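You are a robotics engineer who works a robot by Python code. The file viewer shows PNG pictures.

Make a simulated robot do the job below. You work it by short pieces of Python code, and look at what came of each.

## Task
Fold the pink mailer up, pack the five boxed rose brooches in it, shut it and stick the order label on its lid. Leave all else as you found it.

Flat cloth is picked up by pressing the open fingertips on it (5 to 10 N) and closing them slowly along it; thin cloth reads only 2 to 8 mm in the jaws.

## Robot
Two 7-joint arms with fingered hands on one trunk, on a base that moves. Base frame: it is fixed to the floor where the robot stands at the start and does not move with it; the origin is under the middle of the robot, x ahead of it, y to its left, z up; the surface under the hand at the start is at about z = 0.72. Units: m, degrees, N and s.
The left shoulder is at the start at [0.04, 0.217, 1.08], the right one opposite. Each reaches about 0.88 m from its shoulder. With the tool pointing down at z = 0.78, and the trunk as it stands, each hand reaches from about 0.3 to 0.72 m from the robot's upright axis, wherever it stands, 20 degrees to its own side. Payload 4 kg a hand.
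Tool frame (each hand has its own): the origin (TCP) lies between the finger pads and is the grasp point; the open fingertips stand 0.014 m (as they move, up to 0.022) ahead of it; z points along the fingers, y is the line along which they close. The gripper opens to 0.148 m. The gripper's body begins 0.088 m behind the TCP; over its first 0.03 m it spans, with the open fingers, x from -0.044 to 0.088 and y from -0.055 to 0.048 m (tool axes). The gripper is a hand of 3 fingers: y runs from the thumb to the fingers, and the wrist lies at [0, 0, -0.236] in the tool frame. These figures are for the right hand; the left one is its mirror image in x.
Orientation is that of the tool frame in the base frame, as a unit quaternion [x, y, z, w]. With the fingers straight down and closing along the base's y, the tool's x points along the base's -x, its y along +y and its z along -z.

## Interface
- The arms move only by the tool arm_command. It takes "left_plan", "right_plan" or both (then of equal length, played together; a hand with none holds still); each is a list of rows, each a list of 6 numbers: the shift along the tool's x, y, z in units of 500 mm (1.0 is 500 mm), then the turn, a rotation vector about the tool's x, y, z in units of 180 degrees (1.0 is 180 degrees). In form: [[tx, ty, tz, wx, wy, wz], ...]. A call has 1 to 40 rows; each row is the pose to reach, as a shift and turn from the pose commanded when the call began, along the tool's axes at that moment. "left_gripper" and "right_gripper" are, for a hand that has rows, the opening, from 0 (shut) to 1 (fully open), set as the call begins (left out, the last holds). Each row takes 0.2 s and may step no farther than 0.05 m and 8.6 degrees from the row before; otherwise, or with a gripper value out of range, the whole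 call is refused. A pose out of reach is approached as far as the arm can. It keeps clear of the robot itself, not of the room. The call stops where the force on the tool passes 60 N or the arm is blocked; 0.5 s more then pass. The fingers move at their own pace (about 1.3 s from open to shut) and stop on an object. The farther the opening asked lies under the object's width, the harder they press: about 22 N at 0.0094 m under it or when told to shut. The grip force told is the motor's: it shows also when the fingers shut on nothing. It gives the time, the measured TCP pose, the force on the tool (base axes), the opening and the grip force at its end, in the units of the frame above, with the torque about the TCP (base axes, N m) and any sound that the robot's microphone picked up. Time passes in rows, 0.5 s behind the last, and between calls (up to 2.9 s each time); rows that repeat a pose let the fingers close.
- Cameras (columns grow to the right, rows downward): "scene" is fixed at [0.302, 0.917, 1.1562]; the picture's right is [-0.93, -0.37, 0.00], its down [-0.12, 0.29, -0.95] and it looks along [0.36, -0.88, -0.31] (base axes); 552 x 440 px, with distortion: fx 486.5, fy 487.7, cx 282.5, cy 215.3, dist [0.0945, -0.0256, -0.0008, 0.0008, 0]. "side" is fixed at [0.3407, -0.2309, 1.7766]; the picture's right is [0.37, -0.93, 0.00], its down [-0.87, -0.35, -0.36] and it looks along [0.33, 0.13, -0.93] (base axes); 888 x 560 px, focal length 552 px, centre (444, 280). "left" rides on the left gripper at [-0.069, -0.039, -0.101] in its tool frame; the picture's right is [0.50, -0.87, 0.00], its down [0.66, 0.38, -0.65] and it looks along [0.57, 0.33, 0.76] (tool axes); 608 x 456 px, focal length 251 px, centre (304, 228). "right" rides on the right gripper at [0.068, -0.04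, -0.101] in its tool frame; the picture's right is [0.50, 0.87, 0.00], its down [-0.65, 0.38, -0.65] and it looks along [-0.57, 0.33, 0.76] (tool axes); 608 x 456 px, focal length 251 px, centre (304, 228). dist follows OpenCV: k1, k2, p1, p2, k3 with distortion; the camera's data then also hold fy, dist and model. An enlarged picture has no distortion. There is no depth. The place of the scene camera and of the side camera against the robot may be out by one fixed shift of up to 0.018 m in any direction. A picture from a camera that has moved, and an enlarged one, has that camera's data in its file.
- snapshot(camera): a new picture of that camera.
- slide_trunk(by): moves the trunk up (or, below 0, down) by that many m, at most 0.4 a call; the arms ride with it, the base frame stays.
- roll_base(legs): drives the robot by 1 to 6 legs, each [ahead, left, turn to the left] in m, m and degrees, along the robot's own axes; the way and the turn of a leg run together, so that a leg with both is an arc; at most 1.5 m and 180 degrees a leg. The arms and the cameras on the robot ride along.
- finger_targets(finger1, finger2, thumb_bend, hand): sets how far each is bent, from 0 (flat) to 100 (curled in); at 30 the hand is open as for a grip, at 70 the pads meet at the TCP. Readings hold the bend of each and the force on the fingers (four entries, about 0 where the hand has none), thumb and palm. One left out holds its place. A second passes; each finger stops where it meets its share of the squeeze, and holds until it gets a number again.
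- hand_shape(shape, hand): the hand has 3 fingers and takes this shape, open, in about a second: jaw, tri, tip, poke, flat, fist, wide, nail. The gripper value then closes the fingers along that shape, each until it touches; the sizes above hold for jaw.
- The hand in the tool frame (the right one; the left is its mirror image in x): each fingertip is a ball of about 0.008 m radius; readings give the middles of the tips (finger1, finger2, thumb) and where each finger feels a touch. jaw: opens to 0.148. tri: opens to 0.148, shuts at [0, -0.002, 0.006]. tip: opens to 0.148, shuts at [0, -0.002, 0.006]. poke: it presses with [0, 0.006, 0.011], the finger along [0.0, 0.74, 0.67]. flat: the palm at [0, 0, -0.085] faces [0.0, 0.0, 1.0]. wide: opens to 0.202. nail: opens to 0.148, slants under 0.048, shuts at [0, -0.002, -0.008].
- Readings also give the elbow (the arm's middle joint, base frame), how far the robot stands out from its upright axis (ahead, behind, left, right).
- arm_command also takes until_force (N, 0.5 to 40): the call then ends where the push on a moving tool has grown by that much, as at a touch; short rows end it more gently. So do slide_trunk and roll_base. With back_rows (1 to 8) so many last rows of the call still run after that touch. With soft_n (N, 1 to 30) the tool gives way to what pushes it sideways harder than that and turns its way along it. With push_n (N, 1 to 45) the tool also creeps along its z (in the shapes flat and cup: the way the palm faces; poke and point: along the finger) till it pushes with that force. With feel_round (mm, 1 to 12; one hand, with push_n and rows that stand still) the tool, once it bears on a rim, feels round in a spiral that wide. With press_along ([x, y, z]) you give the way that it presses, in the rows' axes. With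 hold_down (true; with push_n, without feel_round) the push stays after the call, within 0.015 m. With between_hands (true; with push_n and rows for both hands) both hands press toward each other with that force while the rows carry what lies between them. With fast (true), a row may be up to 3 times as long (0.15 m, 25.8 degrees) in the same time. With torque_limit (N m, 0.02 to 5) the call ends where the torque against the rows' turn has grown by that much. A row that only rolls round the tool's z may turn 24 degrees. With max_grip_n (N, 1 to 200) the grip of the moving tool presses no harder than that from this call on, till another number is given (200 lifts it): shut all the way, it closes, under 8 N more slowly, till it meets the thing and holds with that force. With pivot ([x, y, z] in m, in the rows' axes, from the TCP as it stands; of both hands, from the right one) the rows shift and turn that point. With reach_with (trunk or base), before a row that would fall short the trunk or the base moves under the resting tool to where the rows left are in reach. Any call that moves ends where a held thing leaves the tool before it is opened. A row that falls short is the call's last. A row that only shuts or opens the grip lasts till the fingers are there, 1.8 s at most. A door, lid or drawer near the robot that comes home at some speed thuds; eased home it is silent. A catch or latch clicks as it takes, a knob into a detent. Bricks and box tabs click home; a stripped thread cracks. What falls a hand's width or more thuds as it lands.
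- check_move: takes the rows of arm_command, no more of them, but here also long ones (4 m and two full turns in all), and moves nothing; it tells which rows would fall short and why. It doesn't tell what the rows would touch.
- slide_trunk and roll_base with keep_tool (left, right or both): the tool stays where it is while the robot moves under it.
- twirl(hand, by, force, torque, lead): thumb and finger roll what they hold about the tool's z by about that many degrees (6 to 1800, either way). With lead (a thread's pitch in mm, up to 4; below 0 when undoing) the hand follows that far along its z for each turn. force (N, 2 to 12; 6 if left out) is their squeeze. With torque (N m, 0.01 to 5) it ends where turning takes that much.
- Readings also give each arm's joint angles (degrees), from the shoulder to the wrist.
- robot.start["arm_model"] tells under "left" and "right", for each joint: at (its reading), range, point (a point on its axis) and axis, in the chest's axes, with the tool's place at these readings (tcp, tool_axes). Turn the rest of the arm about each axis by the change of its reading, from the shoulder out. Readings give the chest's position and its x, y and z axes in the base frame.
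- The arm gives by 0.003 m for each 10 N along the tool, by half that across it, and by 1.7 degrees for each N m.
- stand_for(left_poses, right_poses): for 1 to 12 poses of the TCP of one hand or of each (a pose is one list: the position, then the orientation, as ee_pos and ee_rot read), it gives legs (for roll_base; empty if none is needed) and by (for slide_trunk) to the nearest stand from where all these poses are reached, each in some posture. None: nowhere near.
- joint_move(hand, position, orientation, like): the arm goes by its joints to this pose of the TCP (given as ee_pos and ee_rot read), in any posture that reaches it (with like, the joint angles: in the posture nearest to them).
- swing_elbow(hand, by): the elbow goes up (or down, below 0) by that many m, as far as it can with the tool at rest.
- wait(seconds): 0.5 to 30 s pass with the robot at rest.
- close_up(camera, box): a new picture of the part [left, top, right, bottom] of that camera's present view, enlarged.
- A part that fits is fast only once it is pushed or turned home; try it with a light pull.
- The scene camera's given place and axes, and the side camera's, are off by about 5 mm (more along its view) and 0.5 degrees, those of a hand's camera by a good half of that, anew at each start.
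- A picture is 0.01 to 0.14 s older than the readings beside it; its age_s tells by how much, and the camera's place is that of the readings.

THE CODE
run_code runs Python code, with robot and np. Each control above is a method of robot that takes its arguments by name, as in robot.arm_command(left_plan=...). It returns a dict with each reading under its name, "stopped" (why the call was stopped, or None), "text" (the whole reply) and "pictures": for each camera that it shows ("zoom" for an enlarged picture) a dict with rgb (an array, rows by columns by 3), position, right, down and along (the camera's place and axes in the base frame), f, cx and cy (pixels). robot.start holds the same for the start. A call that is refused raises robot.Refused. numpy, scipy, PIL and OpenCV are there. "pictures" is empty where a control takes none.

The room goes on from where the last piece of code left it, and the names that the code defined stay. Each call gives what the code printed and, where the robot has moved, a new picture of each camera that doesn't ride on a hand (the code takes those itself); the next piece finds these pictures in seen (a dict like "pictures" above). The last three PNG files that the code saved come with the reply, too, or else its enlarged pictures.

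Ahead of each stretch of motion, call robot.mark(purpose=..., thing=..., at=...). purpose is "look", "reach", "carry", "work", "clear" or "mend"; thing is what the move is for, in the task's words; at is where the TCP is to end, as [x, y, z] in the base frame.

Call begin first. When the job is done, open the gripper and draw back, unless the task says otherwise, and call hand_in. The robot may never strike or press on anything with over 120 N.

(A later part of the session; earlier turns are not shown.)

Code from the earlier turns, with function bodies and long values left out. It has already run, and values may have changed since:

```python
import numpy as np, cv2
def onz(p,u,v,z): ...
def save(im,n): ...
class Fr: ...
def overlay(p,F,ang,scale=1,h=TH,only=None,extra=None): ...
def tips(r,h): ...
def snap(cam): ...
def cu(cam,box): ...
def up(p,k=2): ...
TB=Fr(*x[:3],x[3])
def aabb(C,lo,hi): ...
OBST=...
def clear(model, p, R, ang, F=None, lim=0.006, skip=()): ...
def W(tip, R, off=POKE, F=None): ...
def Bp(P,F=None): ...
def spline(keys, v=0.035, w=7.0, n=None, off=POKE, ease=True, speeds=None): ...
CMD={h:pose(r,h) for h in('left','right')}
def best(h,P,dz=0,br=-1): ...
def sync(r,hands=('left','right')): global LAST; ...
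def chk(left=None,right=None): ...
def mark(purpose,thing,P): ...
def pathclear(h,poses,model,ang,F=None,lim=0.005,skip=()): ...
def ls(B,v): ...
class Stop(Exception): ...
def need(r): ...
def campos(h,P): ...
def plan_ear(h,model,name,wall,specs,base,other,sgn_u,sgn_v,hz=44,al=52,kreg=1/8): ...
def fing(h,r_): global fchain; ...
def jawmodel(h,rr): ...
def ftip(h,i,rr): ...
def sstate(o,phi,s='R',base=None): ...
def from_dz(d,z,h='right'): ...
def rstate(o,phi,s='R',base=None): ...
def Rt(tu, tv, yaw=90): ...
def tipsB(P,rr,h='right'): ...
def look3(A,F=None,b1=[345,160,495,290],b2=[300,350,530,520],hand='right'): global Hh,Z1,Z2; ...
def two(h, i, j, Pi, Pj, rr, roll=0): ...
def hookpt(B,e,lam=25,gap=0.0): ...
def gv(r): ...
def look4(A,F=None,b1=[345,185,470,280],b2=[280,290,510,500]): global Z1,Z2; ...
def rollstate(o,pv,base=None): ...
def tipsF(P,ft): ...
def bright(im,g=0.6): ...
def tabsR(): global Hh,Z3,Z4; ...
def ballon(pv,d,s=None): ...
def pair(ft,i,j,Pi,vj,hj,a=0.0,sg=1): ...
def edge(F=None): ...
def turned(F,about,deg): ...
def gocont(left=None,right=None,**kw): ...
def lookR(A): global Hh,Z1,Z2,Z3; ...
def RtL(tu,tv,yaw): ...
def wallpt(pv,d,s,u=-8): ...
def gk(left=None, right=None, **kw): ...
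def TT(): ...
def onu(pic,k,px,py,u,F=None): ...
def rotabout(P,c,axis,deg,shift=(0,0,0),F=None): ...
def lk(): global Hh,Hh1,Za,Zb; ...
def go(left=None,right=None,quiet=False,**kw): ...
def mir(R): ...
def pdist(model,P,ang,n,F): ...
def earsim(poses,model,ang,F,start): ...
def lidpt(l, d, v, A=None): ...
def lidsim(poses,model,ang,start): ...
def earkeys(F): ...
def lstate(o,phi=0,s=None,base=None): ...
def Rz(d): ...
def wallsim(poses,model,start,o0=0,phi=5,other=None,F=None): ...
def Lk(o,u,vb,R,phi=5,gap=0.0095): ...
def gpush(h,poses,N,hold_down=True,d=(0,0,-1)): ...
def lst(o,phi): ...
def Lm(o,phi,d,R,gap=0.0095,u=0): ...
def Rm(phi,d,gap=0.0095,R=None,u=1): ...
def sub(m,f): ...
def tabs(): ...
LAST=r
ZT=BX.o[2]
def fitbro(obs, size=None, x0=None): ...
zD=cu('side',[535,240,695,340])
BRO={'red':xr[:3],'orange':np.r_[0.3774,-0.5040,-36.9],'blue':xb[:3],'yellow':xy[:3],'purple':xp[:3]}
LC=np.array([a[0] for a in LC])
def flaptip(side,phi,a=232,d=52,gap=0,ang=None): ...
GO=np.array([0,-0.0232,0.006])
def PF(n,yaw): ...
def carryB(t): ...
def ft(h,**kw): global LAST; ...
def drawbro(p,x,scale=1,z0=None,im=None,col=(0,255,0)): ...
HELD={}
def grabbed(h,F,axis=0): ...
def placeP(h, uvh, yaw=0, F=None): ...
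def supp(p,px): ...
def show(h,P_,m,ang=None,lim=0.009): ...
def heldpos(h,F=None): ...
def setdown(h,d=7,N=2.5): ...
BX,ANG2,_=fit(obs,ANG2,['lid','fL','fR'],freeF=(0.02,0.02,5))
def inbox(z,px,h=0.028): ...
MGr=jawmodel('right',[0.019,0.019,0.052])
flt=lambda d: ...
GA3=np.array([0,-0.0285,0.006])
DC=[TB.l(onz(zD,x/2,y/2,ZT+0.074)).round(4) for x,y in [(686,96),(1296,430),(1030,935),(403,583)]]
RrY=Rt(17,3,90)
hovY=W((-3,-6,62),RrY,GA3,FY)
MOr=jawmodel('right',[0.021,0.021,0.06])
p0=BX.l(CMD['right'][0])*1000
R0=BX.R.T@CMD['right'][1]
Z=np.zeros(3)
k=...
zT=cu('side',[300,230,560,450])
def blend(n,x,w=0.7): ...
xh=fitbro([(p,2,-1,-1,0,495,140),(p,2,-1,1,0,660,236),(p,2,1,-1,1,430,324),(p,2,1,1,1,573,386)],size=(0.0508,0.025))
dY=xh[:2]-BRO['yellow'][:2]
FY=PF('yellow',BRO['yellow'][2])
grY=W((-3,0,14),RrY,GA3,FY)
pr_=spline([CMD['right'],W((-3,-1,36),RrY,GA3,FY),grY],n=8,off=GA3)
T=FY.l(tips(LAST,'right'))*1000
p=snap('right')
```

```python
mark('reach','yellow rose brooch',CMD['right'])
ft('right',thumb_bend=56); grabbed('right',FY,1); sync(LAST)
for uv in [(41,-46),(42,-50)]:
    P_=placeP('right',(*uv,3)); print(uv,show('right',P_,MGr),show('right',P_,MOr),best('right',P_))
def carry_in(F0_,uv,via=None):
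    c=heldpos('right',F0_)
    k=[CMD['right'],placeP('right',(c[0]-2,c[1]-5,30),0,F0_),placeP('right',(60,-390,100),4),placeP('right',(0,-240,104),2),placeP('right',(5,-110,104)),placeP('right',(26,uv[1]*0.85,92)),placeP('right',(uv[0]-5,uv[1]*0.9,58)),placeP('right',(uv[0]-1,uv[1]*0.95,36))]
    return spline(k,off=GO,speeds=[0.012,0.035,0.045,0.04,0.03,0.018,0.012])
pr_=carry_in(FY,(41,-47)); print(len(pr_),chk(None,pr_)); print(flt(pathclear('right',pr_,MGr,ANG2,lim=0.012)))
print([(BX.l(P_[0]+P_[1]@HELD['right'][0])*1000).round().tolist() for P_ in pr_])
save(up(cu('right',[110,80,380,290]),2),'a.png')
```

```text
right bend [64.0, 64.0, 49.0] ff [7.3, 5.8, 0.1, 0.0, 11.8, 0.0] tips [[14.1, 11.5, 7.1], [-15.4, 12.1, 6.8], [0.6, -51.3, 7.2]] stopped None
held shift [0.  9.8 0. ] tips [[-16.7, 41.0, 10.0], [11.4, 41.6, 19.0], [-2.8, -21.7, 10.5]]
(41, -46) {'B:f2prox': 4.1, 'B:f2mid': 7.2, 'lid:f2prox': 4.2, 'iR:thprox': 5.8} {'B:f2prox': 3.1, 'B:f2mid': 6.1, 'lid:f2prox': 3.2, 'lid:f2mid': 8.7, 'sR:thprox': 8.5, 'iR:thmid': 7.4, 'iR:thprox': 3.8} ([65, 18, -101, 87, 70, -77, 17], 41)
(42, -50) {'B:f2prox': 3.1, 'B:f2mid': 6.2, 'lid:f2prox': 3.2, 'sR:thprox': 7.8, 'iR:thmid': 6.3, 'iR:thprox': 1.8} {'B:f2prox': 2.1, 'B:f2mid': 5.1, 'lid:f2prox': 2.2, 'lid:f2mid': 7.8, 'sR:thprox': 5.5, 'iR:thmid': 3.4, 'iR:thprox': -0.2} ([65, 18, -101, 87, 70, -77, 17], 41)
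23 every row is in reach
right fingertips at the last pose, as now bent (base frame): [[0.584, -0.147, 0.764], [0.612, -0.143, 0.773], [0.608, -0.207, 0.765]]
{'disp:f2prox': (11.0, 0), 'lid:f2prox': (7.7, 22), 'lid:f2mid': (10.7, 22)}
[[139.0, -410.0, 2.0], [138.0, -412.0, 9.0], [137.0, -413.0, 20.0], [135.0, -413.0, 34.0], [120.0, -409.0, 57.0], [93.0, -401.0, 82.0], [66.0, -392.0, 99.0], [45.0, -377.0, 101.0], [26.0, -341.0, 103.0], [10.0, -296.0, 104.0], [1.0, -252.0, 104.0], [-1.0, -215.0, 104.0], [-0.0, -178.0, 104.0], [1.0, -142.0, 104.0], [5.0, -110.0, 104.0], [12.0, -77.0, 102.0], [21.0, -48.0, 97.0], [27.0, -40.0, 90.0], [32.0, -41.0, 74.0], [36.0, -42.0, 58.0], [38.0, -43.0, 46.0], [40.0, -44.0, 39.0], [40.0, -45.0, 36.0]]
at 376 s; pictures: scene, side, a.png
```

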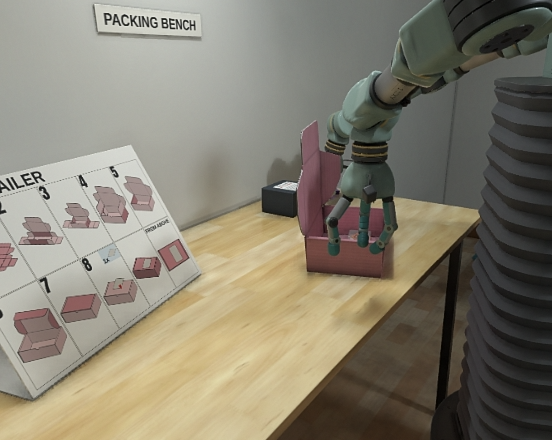

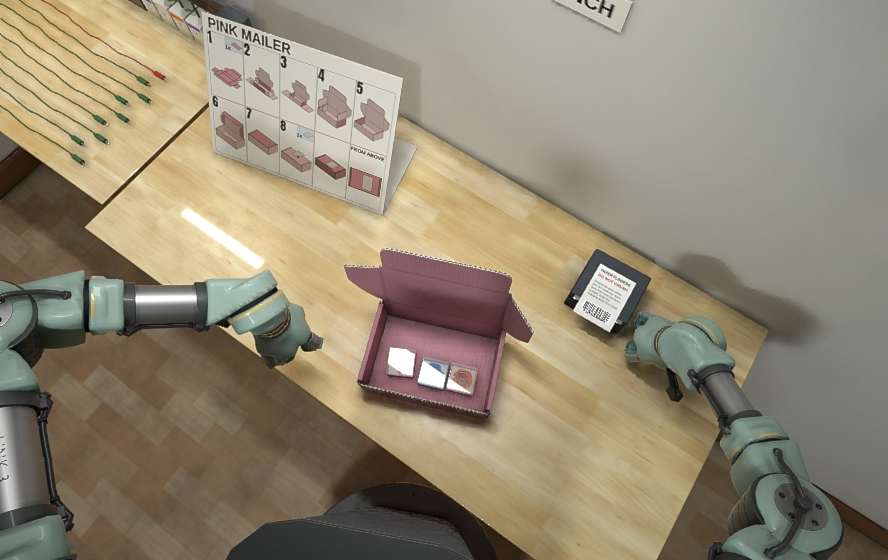

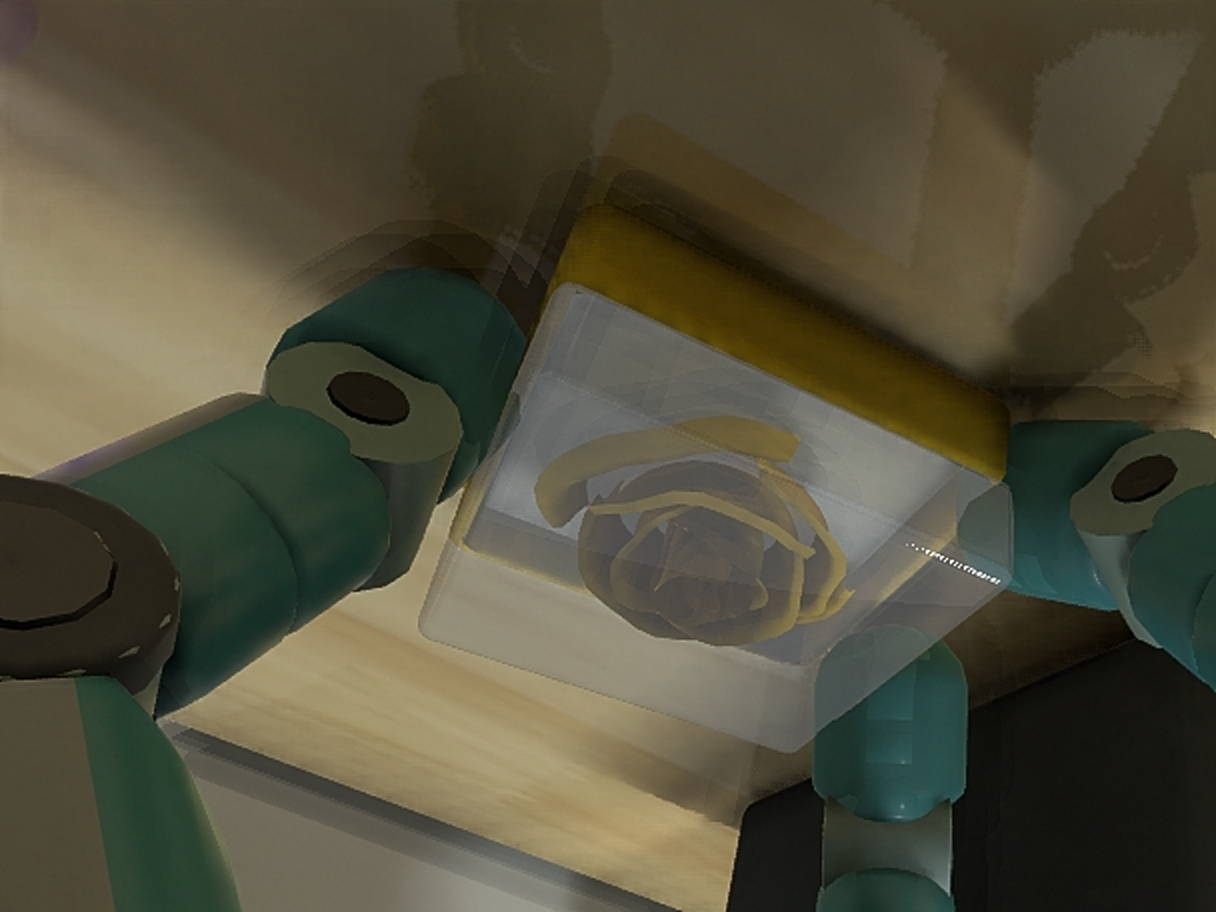

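```python
mark('carry','yellow rose brooch',placeP('right',(41,-46,3)))
r=gk(None,pr_); print(heldpos('right'))
zT=cu('side',[300,230,560,450]); save(bright(overlay(zT,BX,ANG2,2,only=['F','tuck','fL','fR','sL','sR']),0.7),'b.png')
p=snap('right'); im=up(p,2)
for uv in [(-17,-60),(-18,-3)]:
    c=BX.w(np.r_[uv,0]/1000); im=drawbro(p,(c[0],c[1],BX.a),2,ZT+0.003,im)
c=BX.w(heldpos('right')/1000); im=drawbro(p,(c[0],c[1],BX.a),2,c[2],im,(255,255,0))
save(im,'a.png')
```

```text
t 381.5 stopped: None chest z 1.2252
  left thumb [  3.9 269.  112.2] tcp [-45.3 234.7 119.1] F [ 0.2 -0.4 -0.7] ff [0.1, 0.0, 0.1, 0.0, 0.0, 0.0] q [90, 41, -118, 107, -120, 74, 79] w 0.055 err 1.7 0.0
  right thumb [ 41.4 -75.5  46.4] tcp [ 39.6 -24.6  55.8] F [ 0.3 -0.1 -1.4] ff [5.6, 6.2, 0.0, 0.0, 12.0, 0.0] q [68, 18, -100, 91, 74, -83, 20] w 0.0499 err 4.8 0.7
  > right joints allow a turn about the tool's z of: [160.0, -200.0]
  + right_touch [[0.0154, 0.0057, 0.0074], [-0.0147, 0.0064, 0.0057], [-0.0002, -0.0458, 0.0082]]
[ 44.5 -44.1  35.6]
at 381 s; pictures: scene, side, b.png, a.png
```

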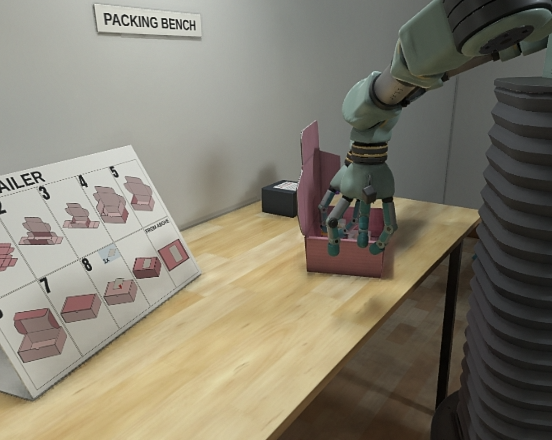

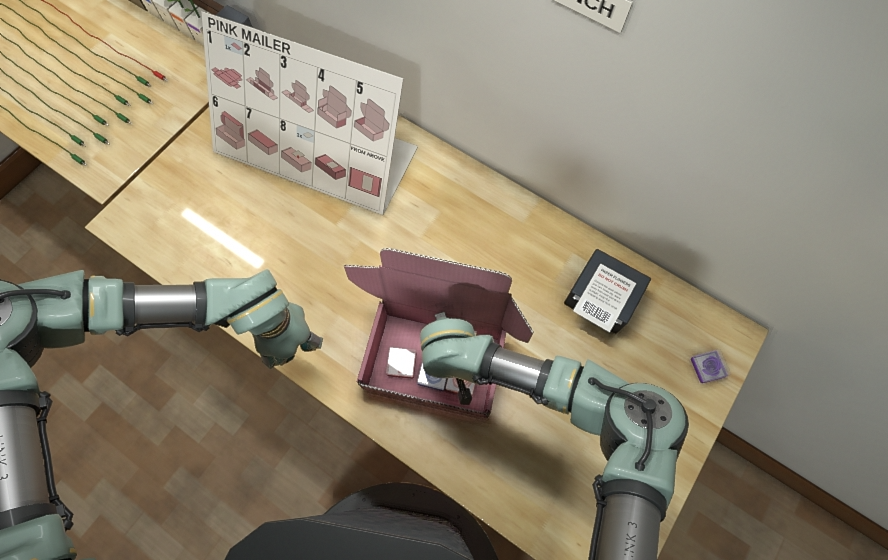

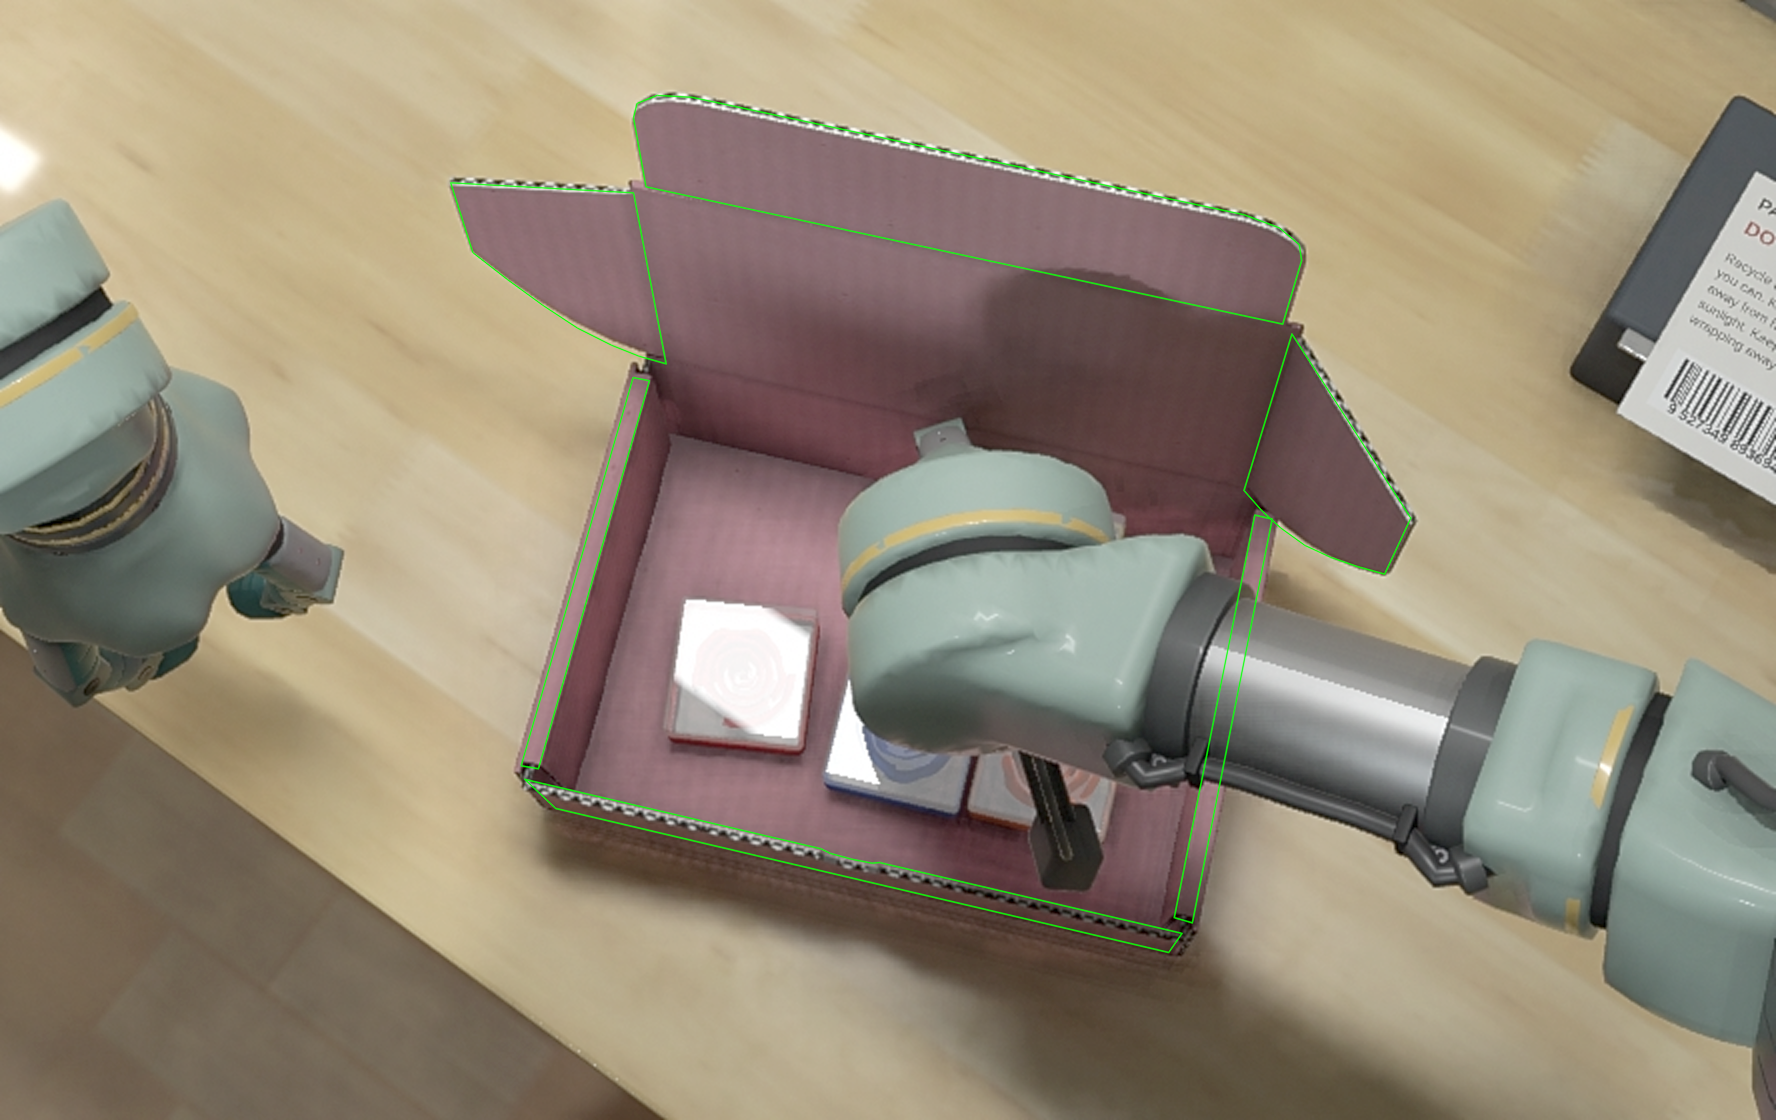

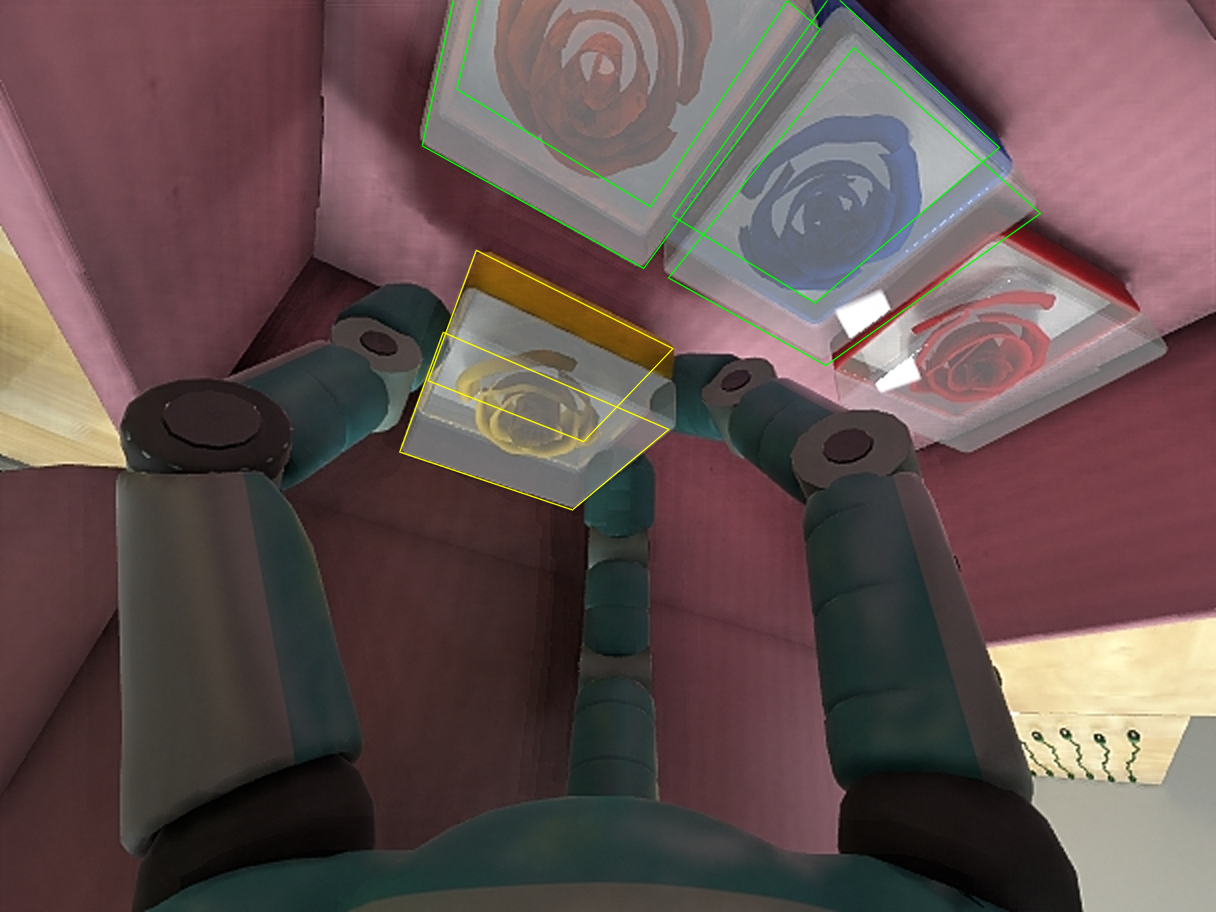

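```python
sync(LAST)
def broclear(P_,m,B,lim=0.003):
    C=BX.l(m[0]@P_[1].T+P_[0]); o={}
    for n,(u,v,a) in B.items():
        F_=Fr(u/1000,v/1000,a,0.003); d=aabb(F_.l(C),[-0.0234,-0.0234,0],[0.0234,0.0234,0.023])-0.002-m[1]
        for part in set(m[2][d<lim]): o[n+':'+part]=round(float(d[m[2]==part].min()*1000),1)
    return o
print([(BX.l(onz(p,x/2,y/2,ZT+0.028))*1000).round(1).tolist() for x,y in [(662,273),(818,356),(1030,203),(420,140),(642,268)]])
INB={'orange':(-17.5,-60,0),'blue':(-19,-4,0),'red':(-12.6,58.6,7.5)}
for uvh in [(41,-46,3),(43,-46,3),(43,-46,8),(43,24,3),(43,24,10)]:
    P_=placeP('right',uvh); print(uvh,broclear(P_,MGr,INB),show('right',P_,MGr,lim=0.004))
```

```text
[[7.1, -30.4, 28.0], [6.1, 18.1, 28.0], [-43.5, 18.7, 28.0], [7.5, -86.0, 28.0], [8.5, -35.0, 28.0]]
(41, -46, 3) {'blue:f1dist': -4.4, 'blue:f1mid': -5.9} {}
(43, -46, 3) {'blue:f1dist': -2.4, 'blue:f1mid': -4.2} {'B:f2prox': 2.1, 'lid:f2prox': 2.2}
(43, -46, 8) {'blue:f1dist': -1.6, 'blue:f1mid': -0.9} {'B:f2prox': 2.9, 'lid:f2prox': 2.5}
(43, 24, 3) {'red:f1dist': -9.4, 'red:f1tip': 0.4, 'red:f1mid': -7.8} {'B:f2prox': 2.1, 'lid:f2prox': 2.2}
(43, 24, 10) {'red:f1dist': -5.7, 'red:f1tip': 0.4, 'red:f1mid': -0.8} {'B:f2prox': 3.7, 'lid:f2prox': 2.6}
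at 381 s; pictures: none, as the robot has not moved
```

```python
k=[CMD['right'],placeP('right',(42,-46,19)),placeP('right',(37,-46,14)),placeP('right',(29.5,-46,13))]
p1=spline(k,n=5,off=GO); p2=spline([k[-1],placeP('right',(39,-46,12)),placeP('right',(42,-46,7)),placeP('right',(42,-46,0))],n=7,off=GO)
mark('carry','yellow rose brooch',placeP('right',(42,-46,3)))
r=go(right=p1+p2,until_force=3,quiet=True); print(r['right_force'],heldpos('right'),r['right_finger forces'])
p=snap('right'); im=up(p,2)
c=BX.w(heldpos('right')/1000); im=drawbro(p,(c[0],c[1],BX.a),2,c[2],im,(255,255,0)); save(im,'a.png')
```

```text
>> stopped in row 4 (right hand): the force on the tool changed by as much as was asked; the commanded pose now lies on the row's line, as far along as the tool got
[0.2, -0.5, -0.1] [ 41.1 -46.5  17.6] [6.3, 6.6, 0.0, 0.1, 12.3, 0.0]
at 383 s; pictures: scene, side, a.png
```

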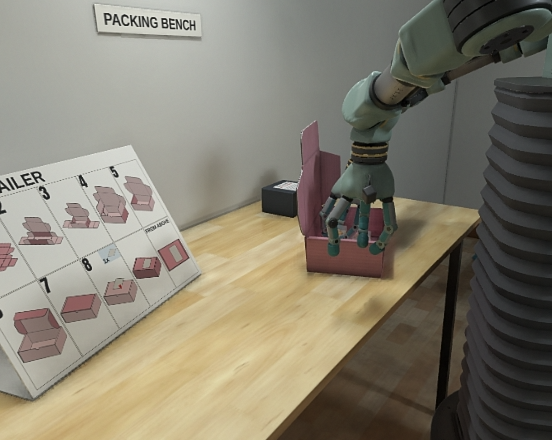

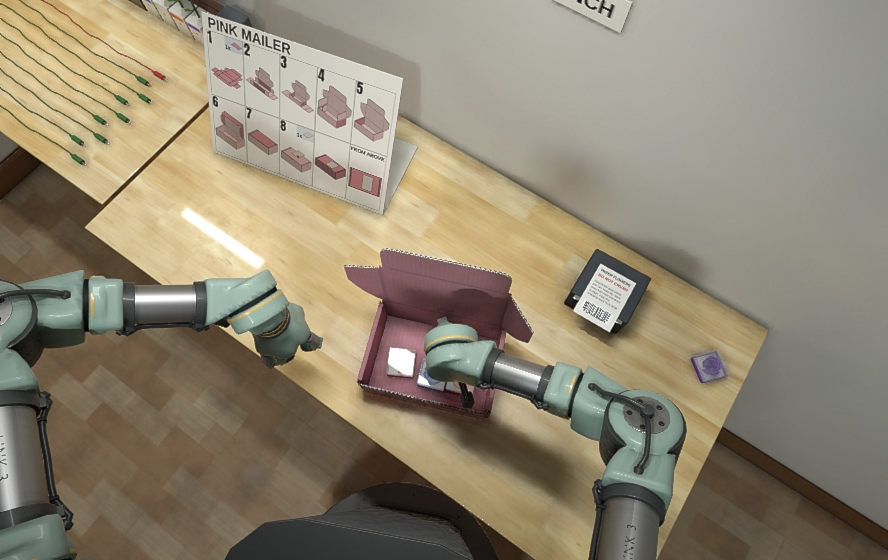

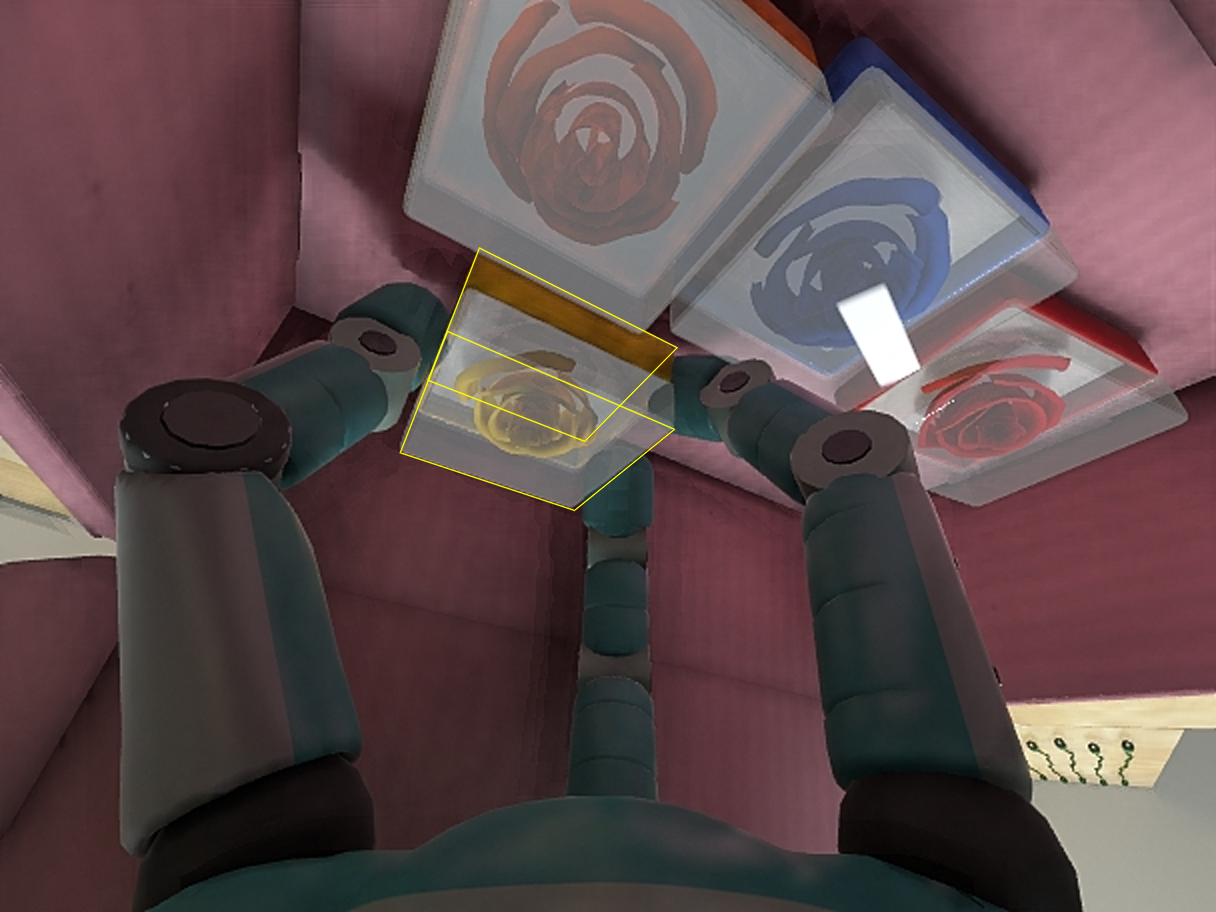

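```python
sync(LAST)
k=[CMD['right'],placeP('right',(34,-45,18)),placeP('right',(21,-43,17.5))]
p1=spline(k,n=5,off=GO); p2=spline([k[-1],placeP('right',(36,-45,16)),placeP('right',(42,-46,9)),placeP('right',(42,-46,0))],n=8,off=GO)
mark('carry','yellow rose brooch',placeP('right',(42,-46,3)))
r=go(right=p1+p2,until_force=3.5,quiet=True); print(r['right_force'],heldpos('right'),r['right_finger forces'])
p=snap('right'); im=up(p,2)
c=BX.w(heldpos('right')/1000); im=drawbro(p,(c[0],c[1],BX.a),2,c[2],im,(255,255,0)); save(im,'a.png')
zT=cu('side',[300,230,560,450]); save(bright(overlay(zT,BX,ANG2,2,only=['F','tuck','fL','fR','sL','sR']),0.7),'b.png')
```

```text
>> stopped in row 8 (right hand): the force on the tool changed by as much as was asked; the commanded pose now lies on the row's line, as far along as the tool got
[-0.4, 0.4, 2.2] [ 21.8 -42.7  16.6] [7.1, 6.7, 0.2, 0.0, 11.9, 0.0]
at 385 s; pictures: scene, side, a.png, b.png
```

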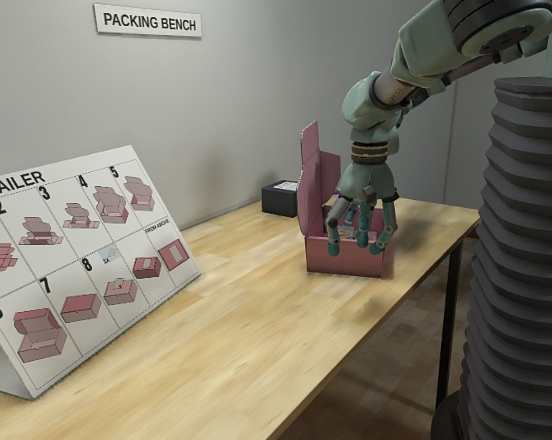

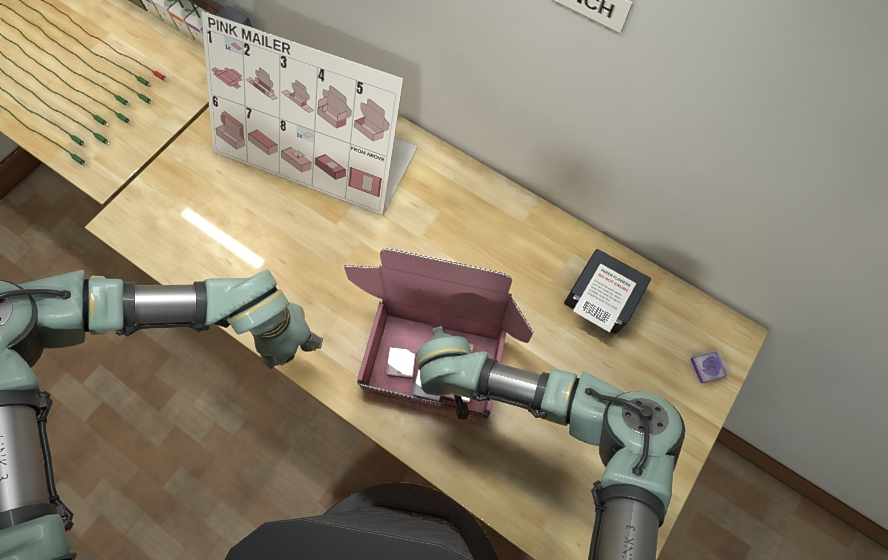

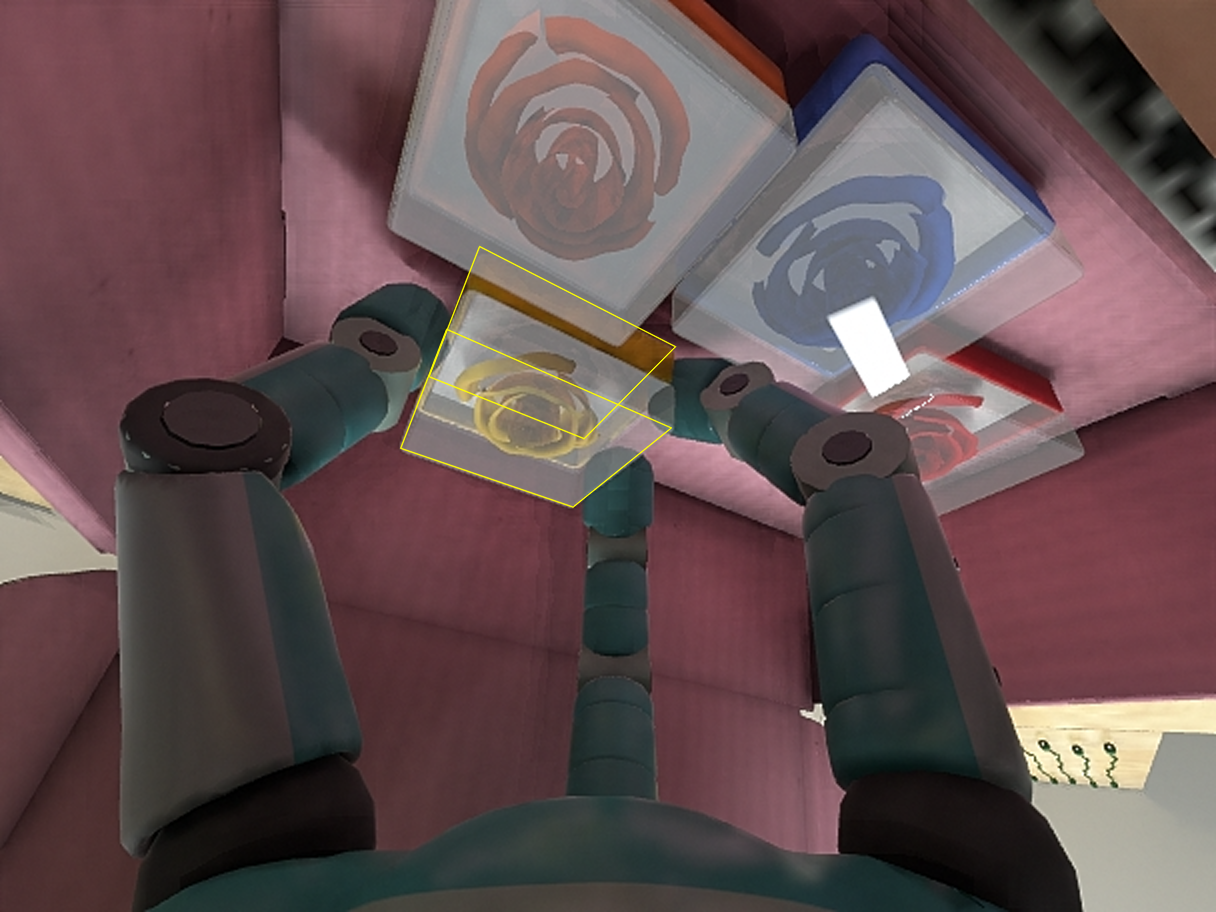

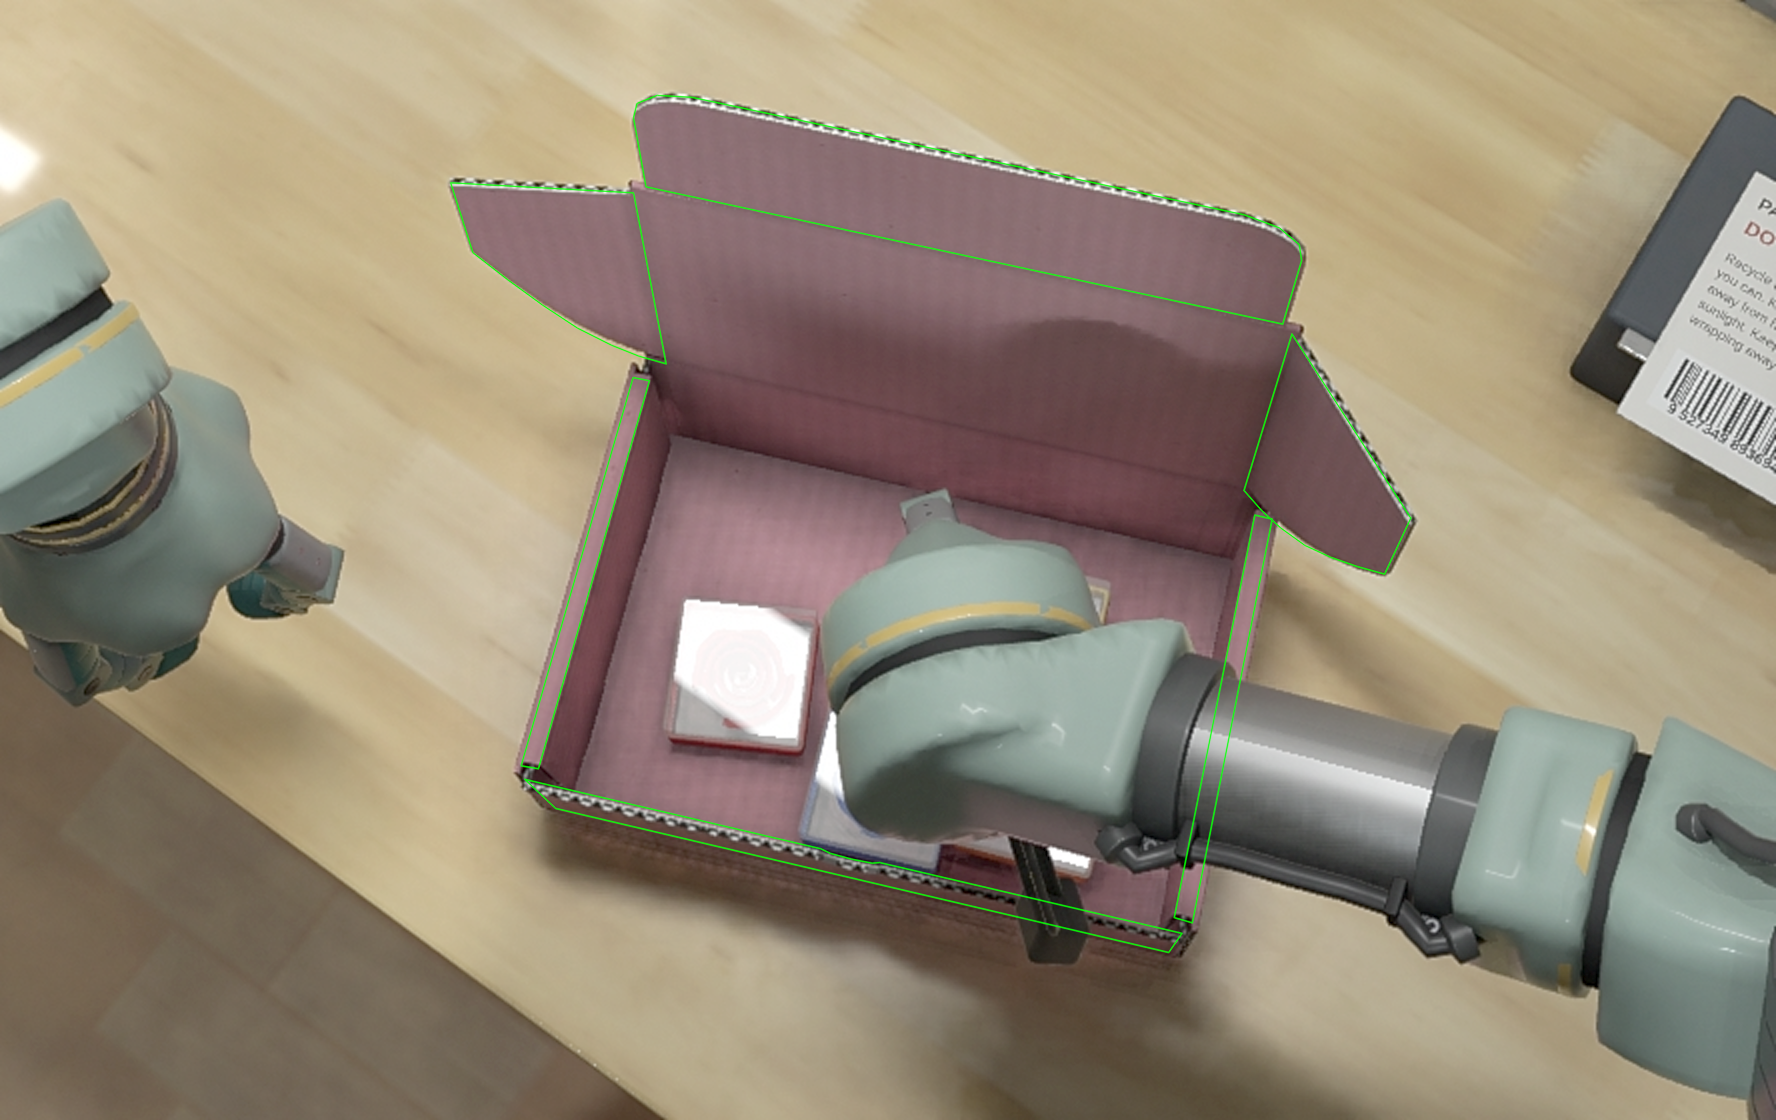

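```python
sync(LAST)
print([(BX.l(onz(p,x/2,y/2,ZT+0.028))*1000).round(1).tolist() for x,y in [(670,330),(1085,270),(385,226),(622,348)]])
k=[CMD['right'],placeP('right',(24,-43,21)),placeP('right',(37,-45,20)),placeP('right',(42,-46,12)),placeP('right',(42,-46,0))]
p2=spline(k,n=9,off=GO)
mark('carry','yellow rose brooch',placeP('right',(42,-46,3)))
r=go(right=p2,until_force=3,quiet=True); print(r['right_force'],heldpos('right'),r['right_finger forces'])
p=snap('right'); im=up(p,2)
c=BX.w(heldpos('right')/1000); im=drawbro(p,(c[0],c[1],BX.a),2,c[2],im,(255,255,0)); save(im,'a.png')
```

```text
[[-16.4, -27.3, 28.0], [-67.1, 21.7, 28.0], [-7.4, -84.3, 28.0], [-6.0, -33.0, 28.0]]
  >> stopped in row 9 (right hand): the force on the tool changed by as much as was asked; the commanded pose now lies on the row's line, as far along as the tool got
[1.1, 0.3, 0.7] [ 43.4 -46.4   2.4] [4.5, 6.8, 0.1, 0.0, 11.6, 0.0]
at 388 s; pictures: scene, side, a.png
```

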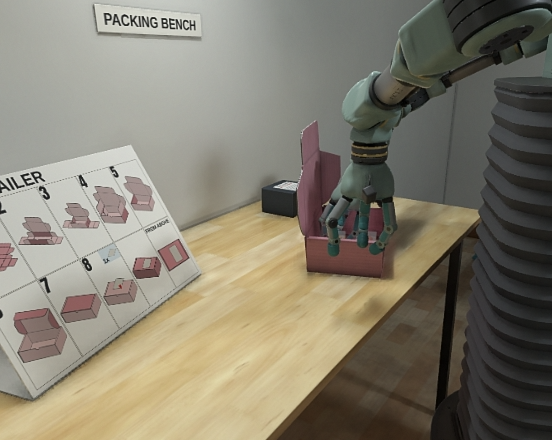

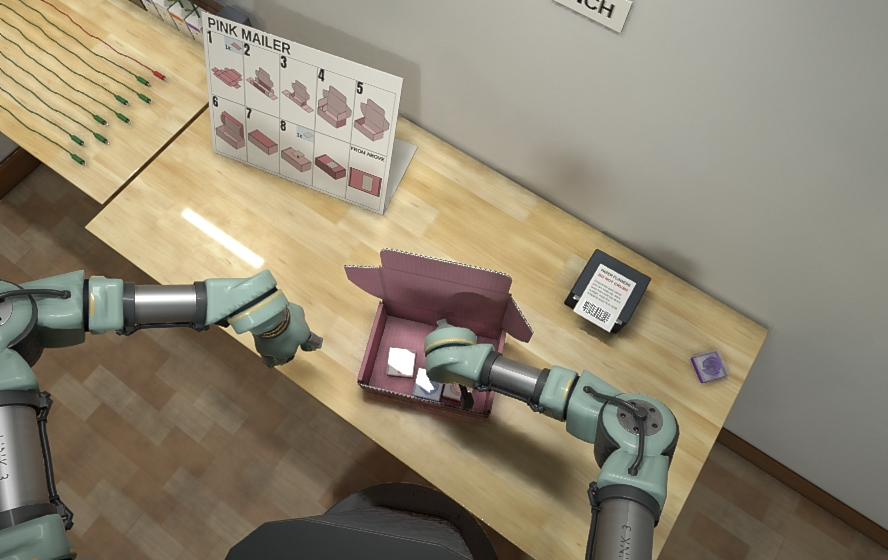

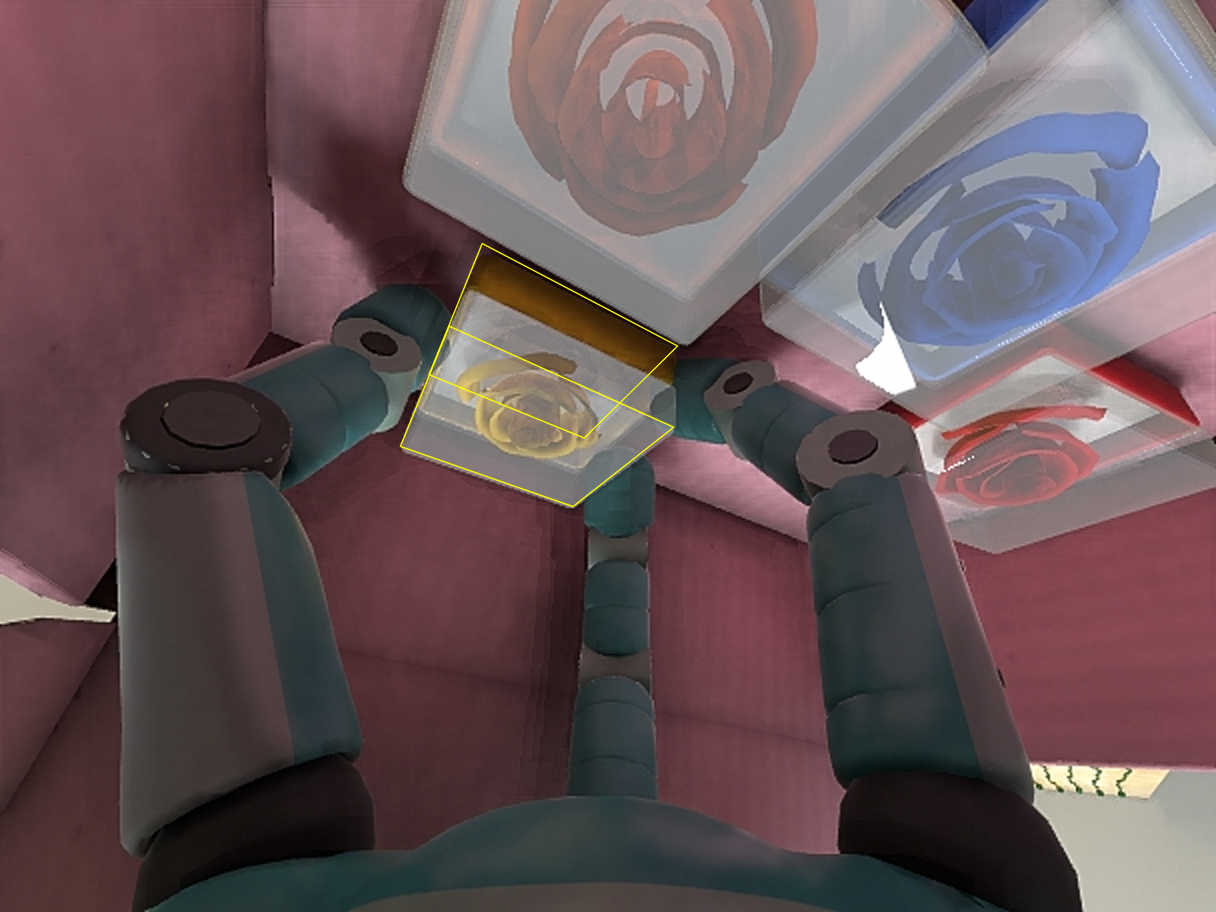

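```python
mark('clear','yellow rose brooch',CMD['right']); ft('right',finger1=63,finger2=63,thumb_bend=43); sync(LAST)
BRO['purple'][:2]+=0.7*dY
RrP=Rt(17,0,90); FP2=PF('purple',BRO['purple'][2]); hovP=W((-3,0,62),RrP,GA3,FP2)
p0=BX.l(CMD['right'][0])*1000; R0=BX.R.T@CMD['right'][1]
k=[CMD['right'],W(p0+[-0.5,2,6],R0,Z),W(p0+[-4,3,40],R0,Z),W((15,-30,112),R0,Z),W((0,-130,128),Rt(14,2,92),Z),W((20,-300,128),Rt(14,4,100),Z),(np.array([0.69,-0.57,0.825]),Rt(14,8,118)),hovP]
pr_=spline(k,off=Z,speeds=[0.004,0.016,0.028,0.04,0.045,0.04,0.028])
print(len(pr_),chk(None,pr_)); print(flt(pathclear('right',pr_,MOr,ANG2,lim=0.010)))
if max(LAST['right_finger forces'])<0.6:
    mark('reach','purple rose brooch',hovP)
    r=gk(None,pr_)
    ft('right',finger1=65,finger2=65,thumb_bend=38); sync(LAST)
    zT=cu('side',[300,230,560,450]); save(bright(overlay(zT,BX,ANG2,2,only=['F','tuck','fL','fR','sL','sR']),0.7),'b.png')
    p=snap('right'); save(drawbro(p,BRO['purple'],2),'a.png')
```

```text
right bend [65.0, 64.0, 43.0] ff [0.8, 0.0, 0.2, 0.1, 0.0, 0.0] tips [[14.4, 10.4, 6.5], [-15.2, 12.3, 7.3], [-0.7, -61.3, 6.0]] stopped None
21 every row is in reach
right fingertips at the last pose, as now bent (base frame): [[0.713, -0.614, 0.776], [0.735, -0.596, 0.784], [0.767, -0.664, 0.78]]
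{'B:f2prox': (0.8, 0), 'B:f2dist': (8.9, 0), 'B:f2tip': (9.5, 0), 'B:f2mid': (3.8, 0), 'lid:f2prox': (0.9, 0), 'lid:f2mid': (5.4, 2), 'sR:thprox': (6.6, 2), 'iR:thmid': (7.2, 0), 'iR:thprox': (3.6, 0), 'fR:f2prox': (8.0, 10)}
at 389 s; pictures: scene, side
```

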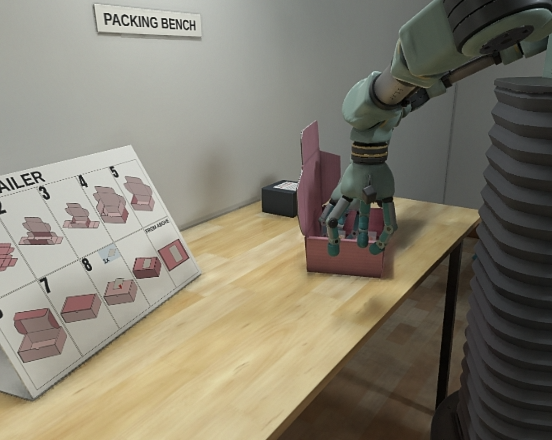

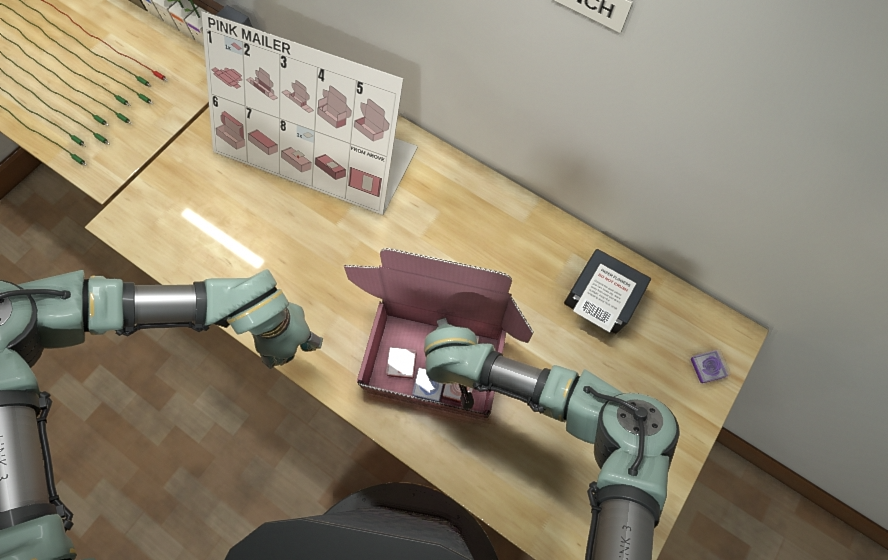

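```python
mark('reach','purple rose brooch',hovP)
r=gk(None,pr_)
ft('right',finger1=65,finger2=65,thumb_bend=38); sync(LAST)
zT=cu('side',[300,230,560,450]); save(bright(overlay(zT,BX,ANG2,2,only=['F','tuck','fL','fR','sL','sR']),0.7),'b.png')
p=snap('right'); save(drawbro(p,BRO['purple'],2),'a.png')
```

```text
t 394.8 stopped: None chest z 1.2274
  left thumb [  3.9 268.4 113.3] tcp [-45.2 234.1 120.2] F [-0.3  0.1 -0.1] ff [0.1, 0.0, 0.1, 0.0, 0.1, 0.1] q [90, 41, -118, 106, -120, 74, 79] w 0.055 err 1.4 0.2
  right thumb [ 125.4 -547.6   60.6] tcp [  98.2 -497.    66.3] F [ 0.6  0.4 -0.3] ff [0.0, 0.0, 0.0, 0.0, 0.0, 0.1] q [63, 58, -86, 56, 114, -59, -105] w 0.0556 err 2.3 0.1
  > right joints allow a turn about the tool's z of: [300.0, -70.0]
right bend [65.0, 65.0, 41.0] ff [0.0, 0.0, 0.0, 0.0, 0.1, 0.0] tips [[14.6, 9.4, 6.0], [-14.8, 8.9, 6.2], [-0.5, -70.4, 6.1]] stopped None
at 396 s; pictures: scene, side, b.png, a.png
```

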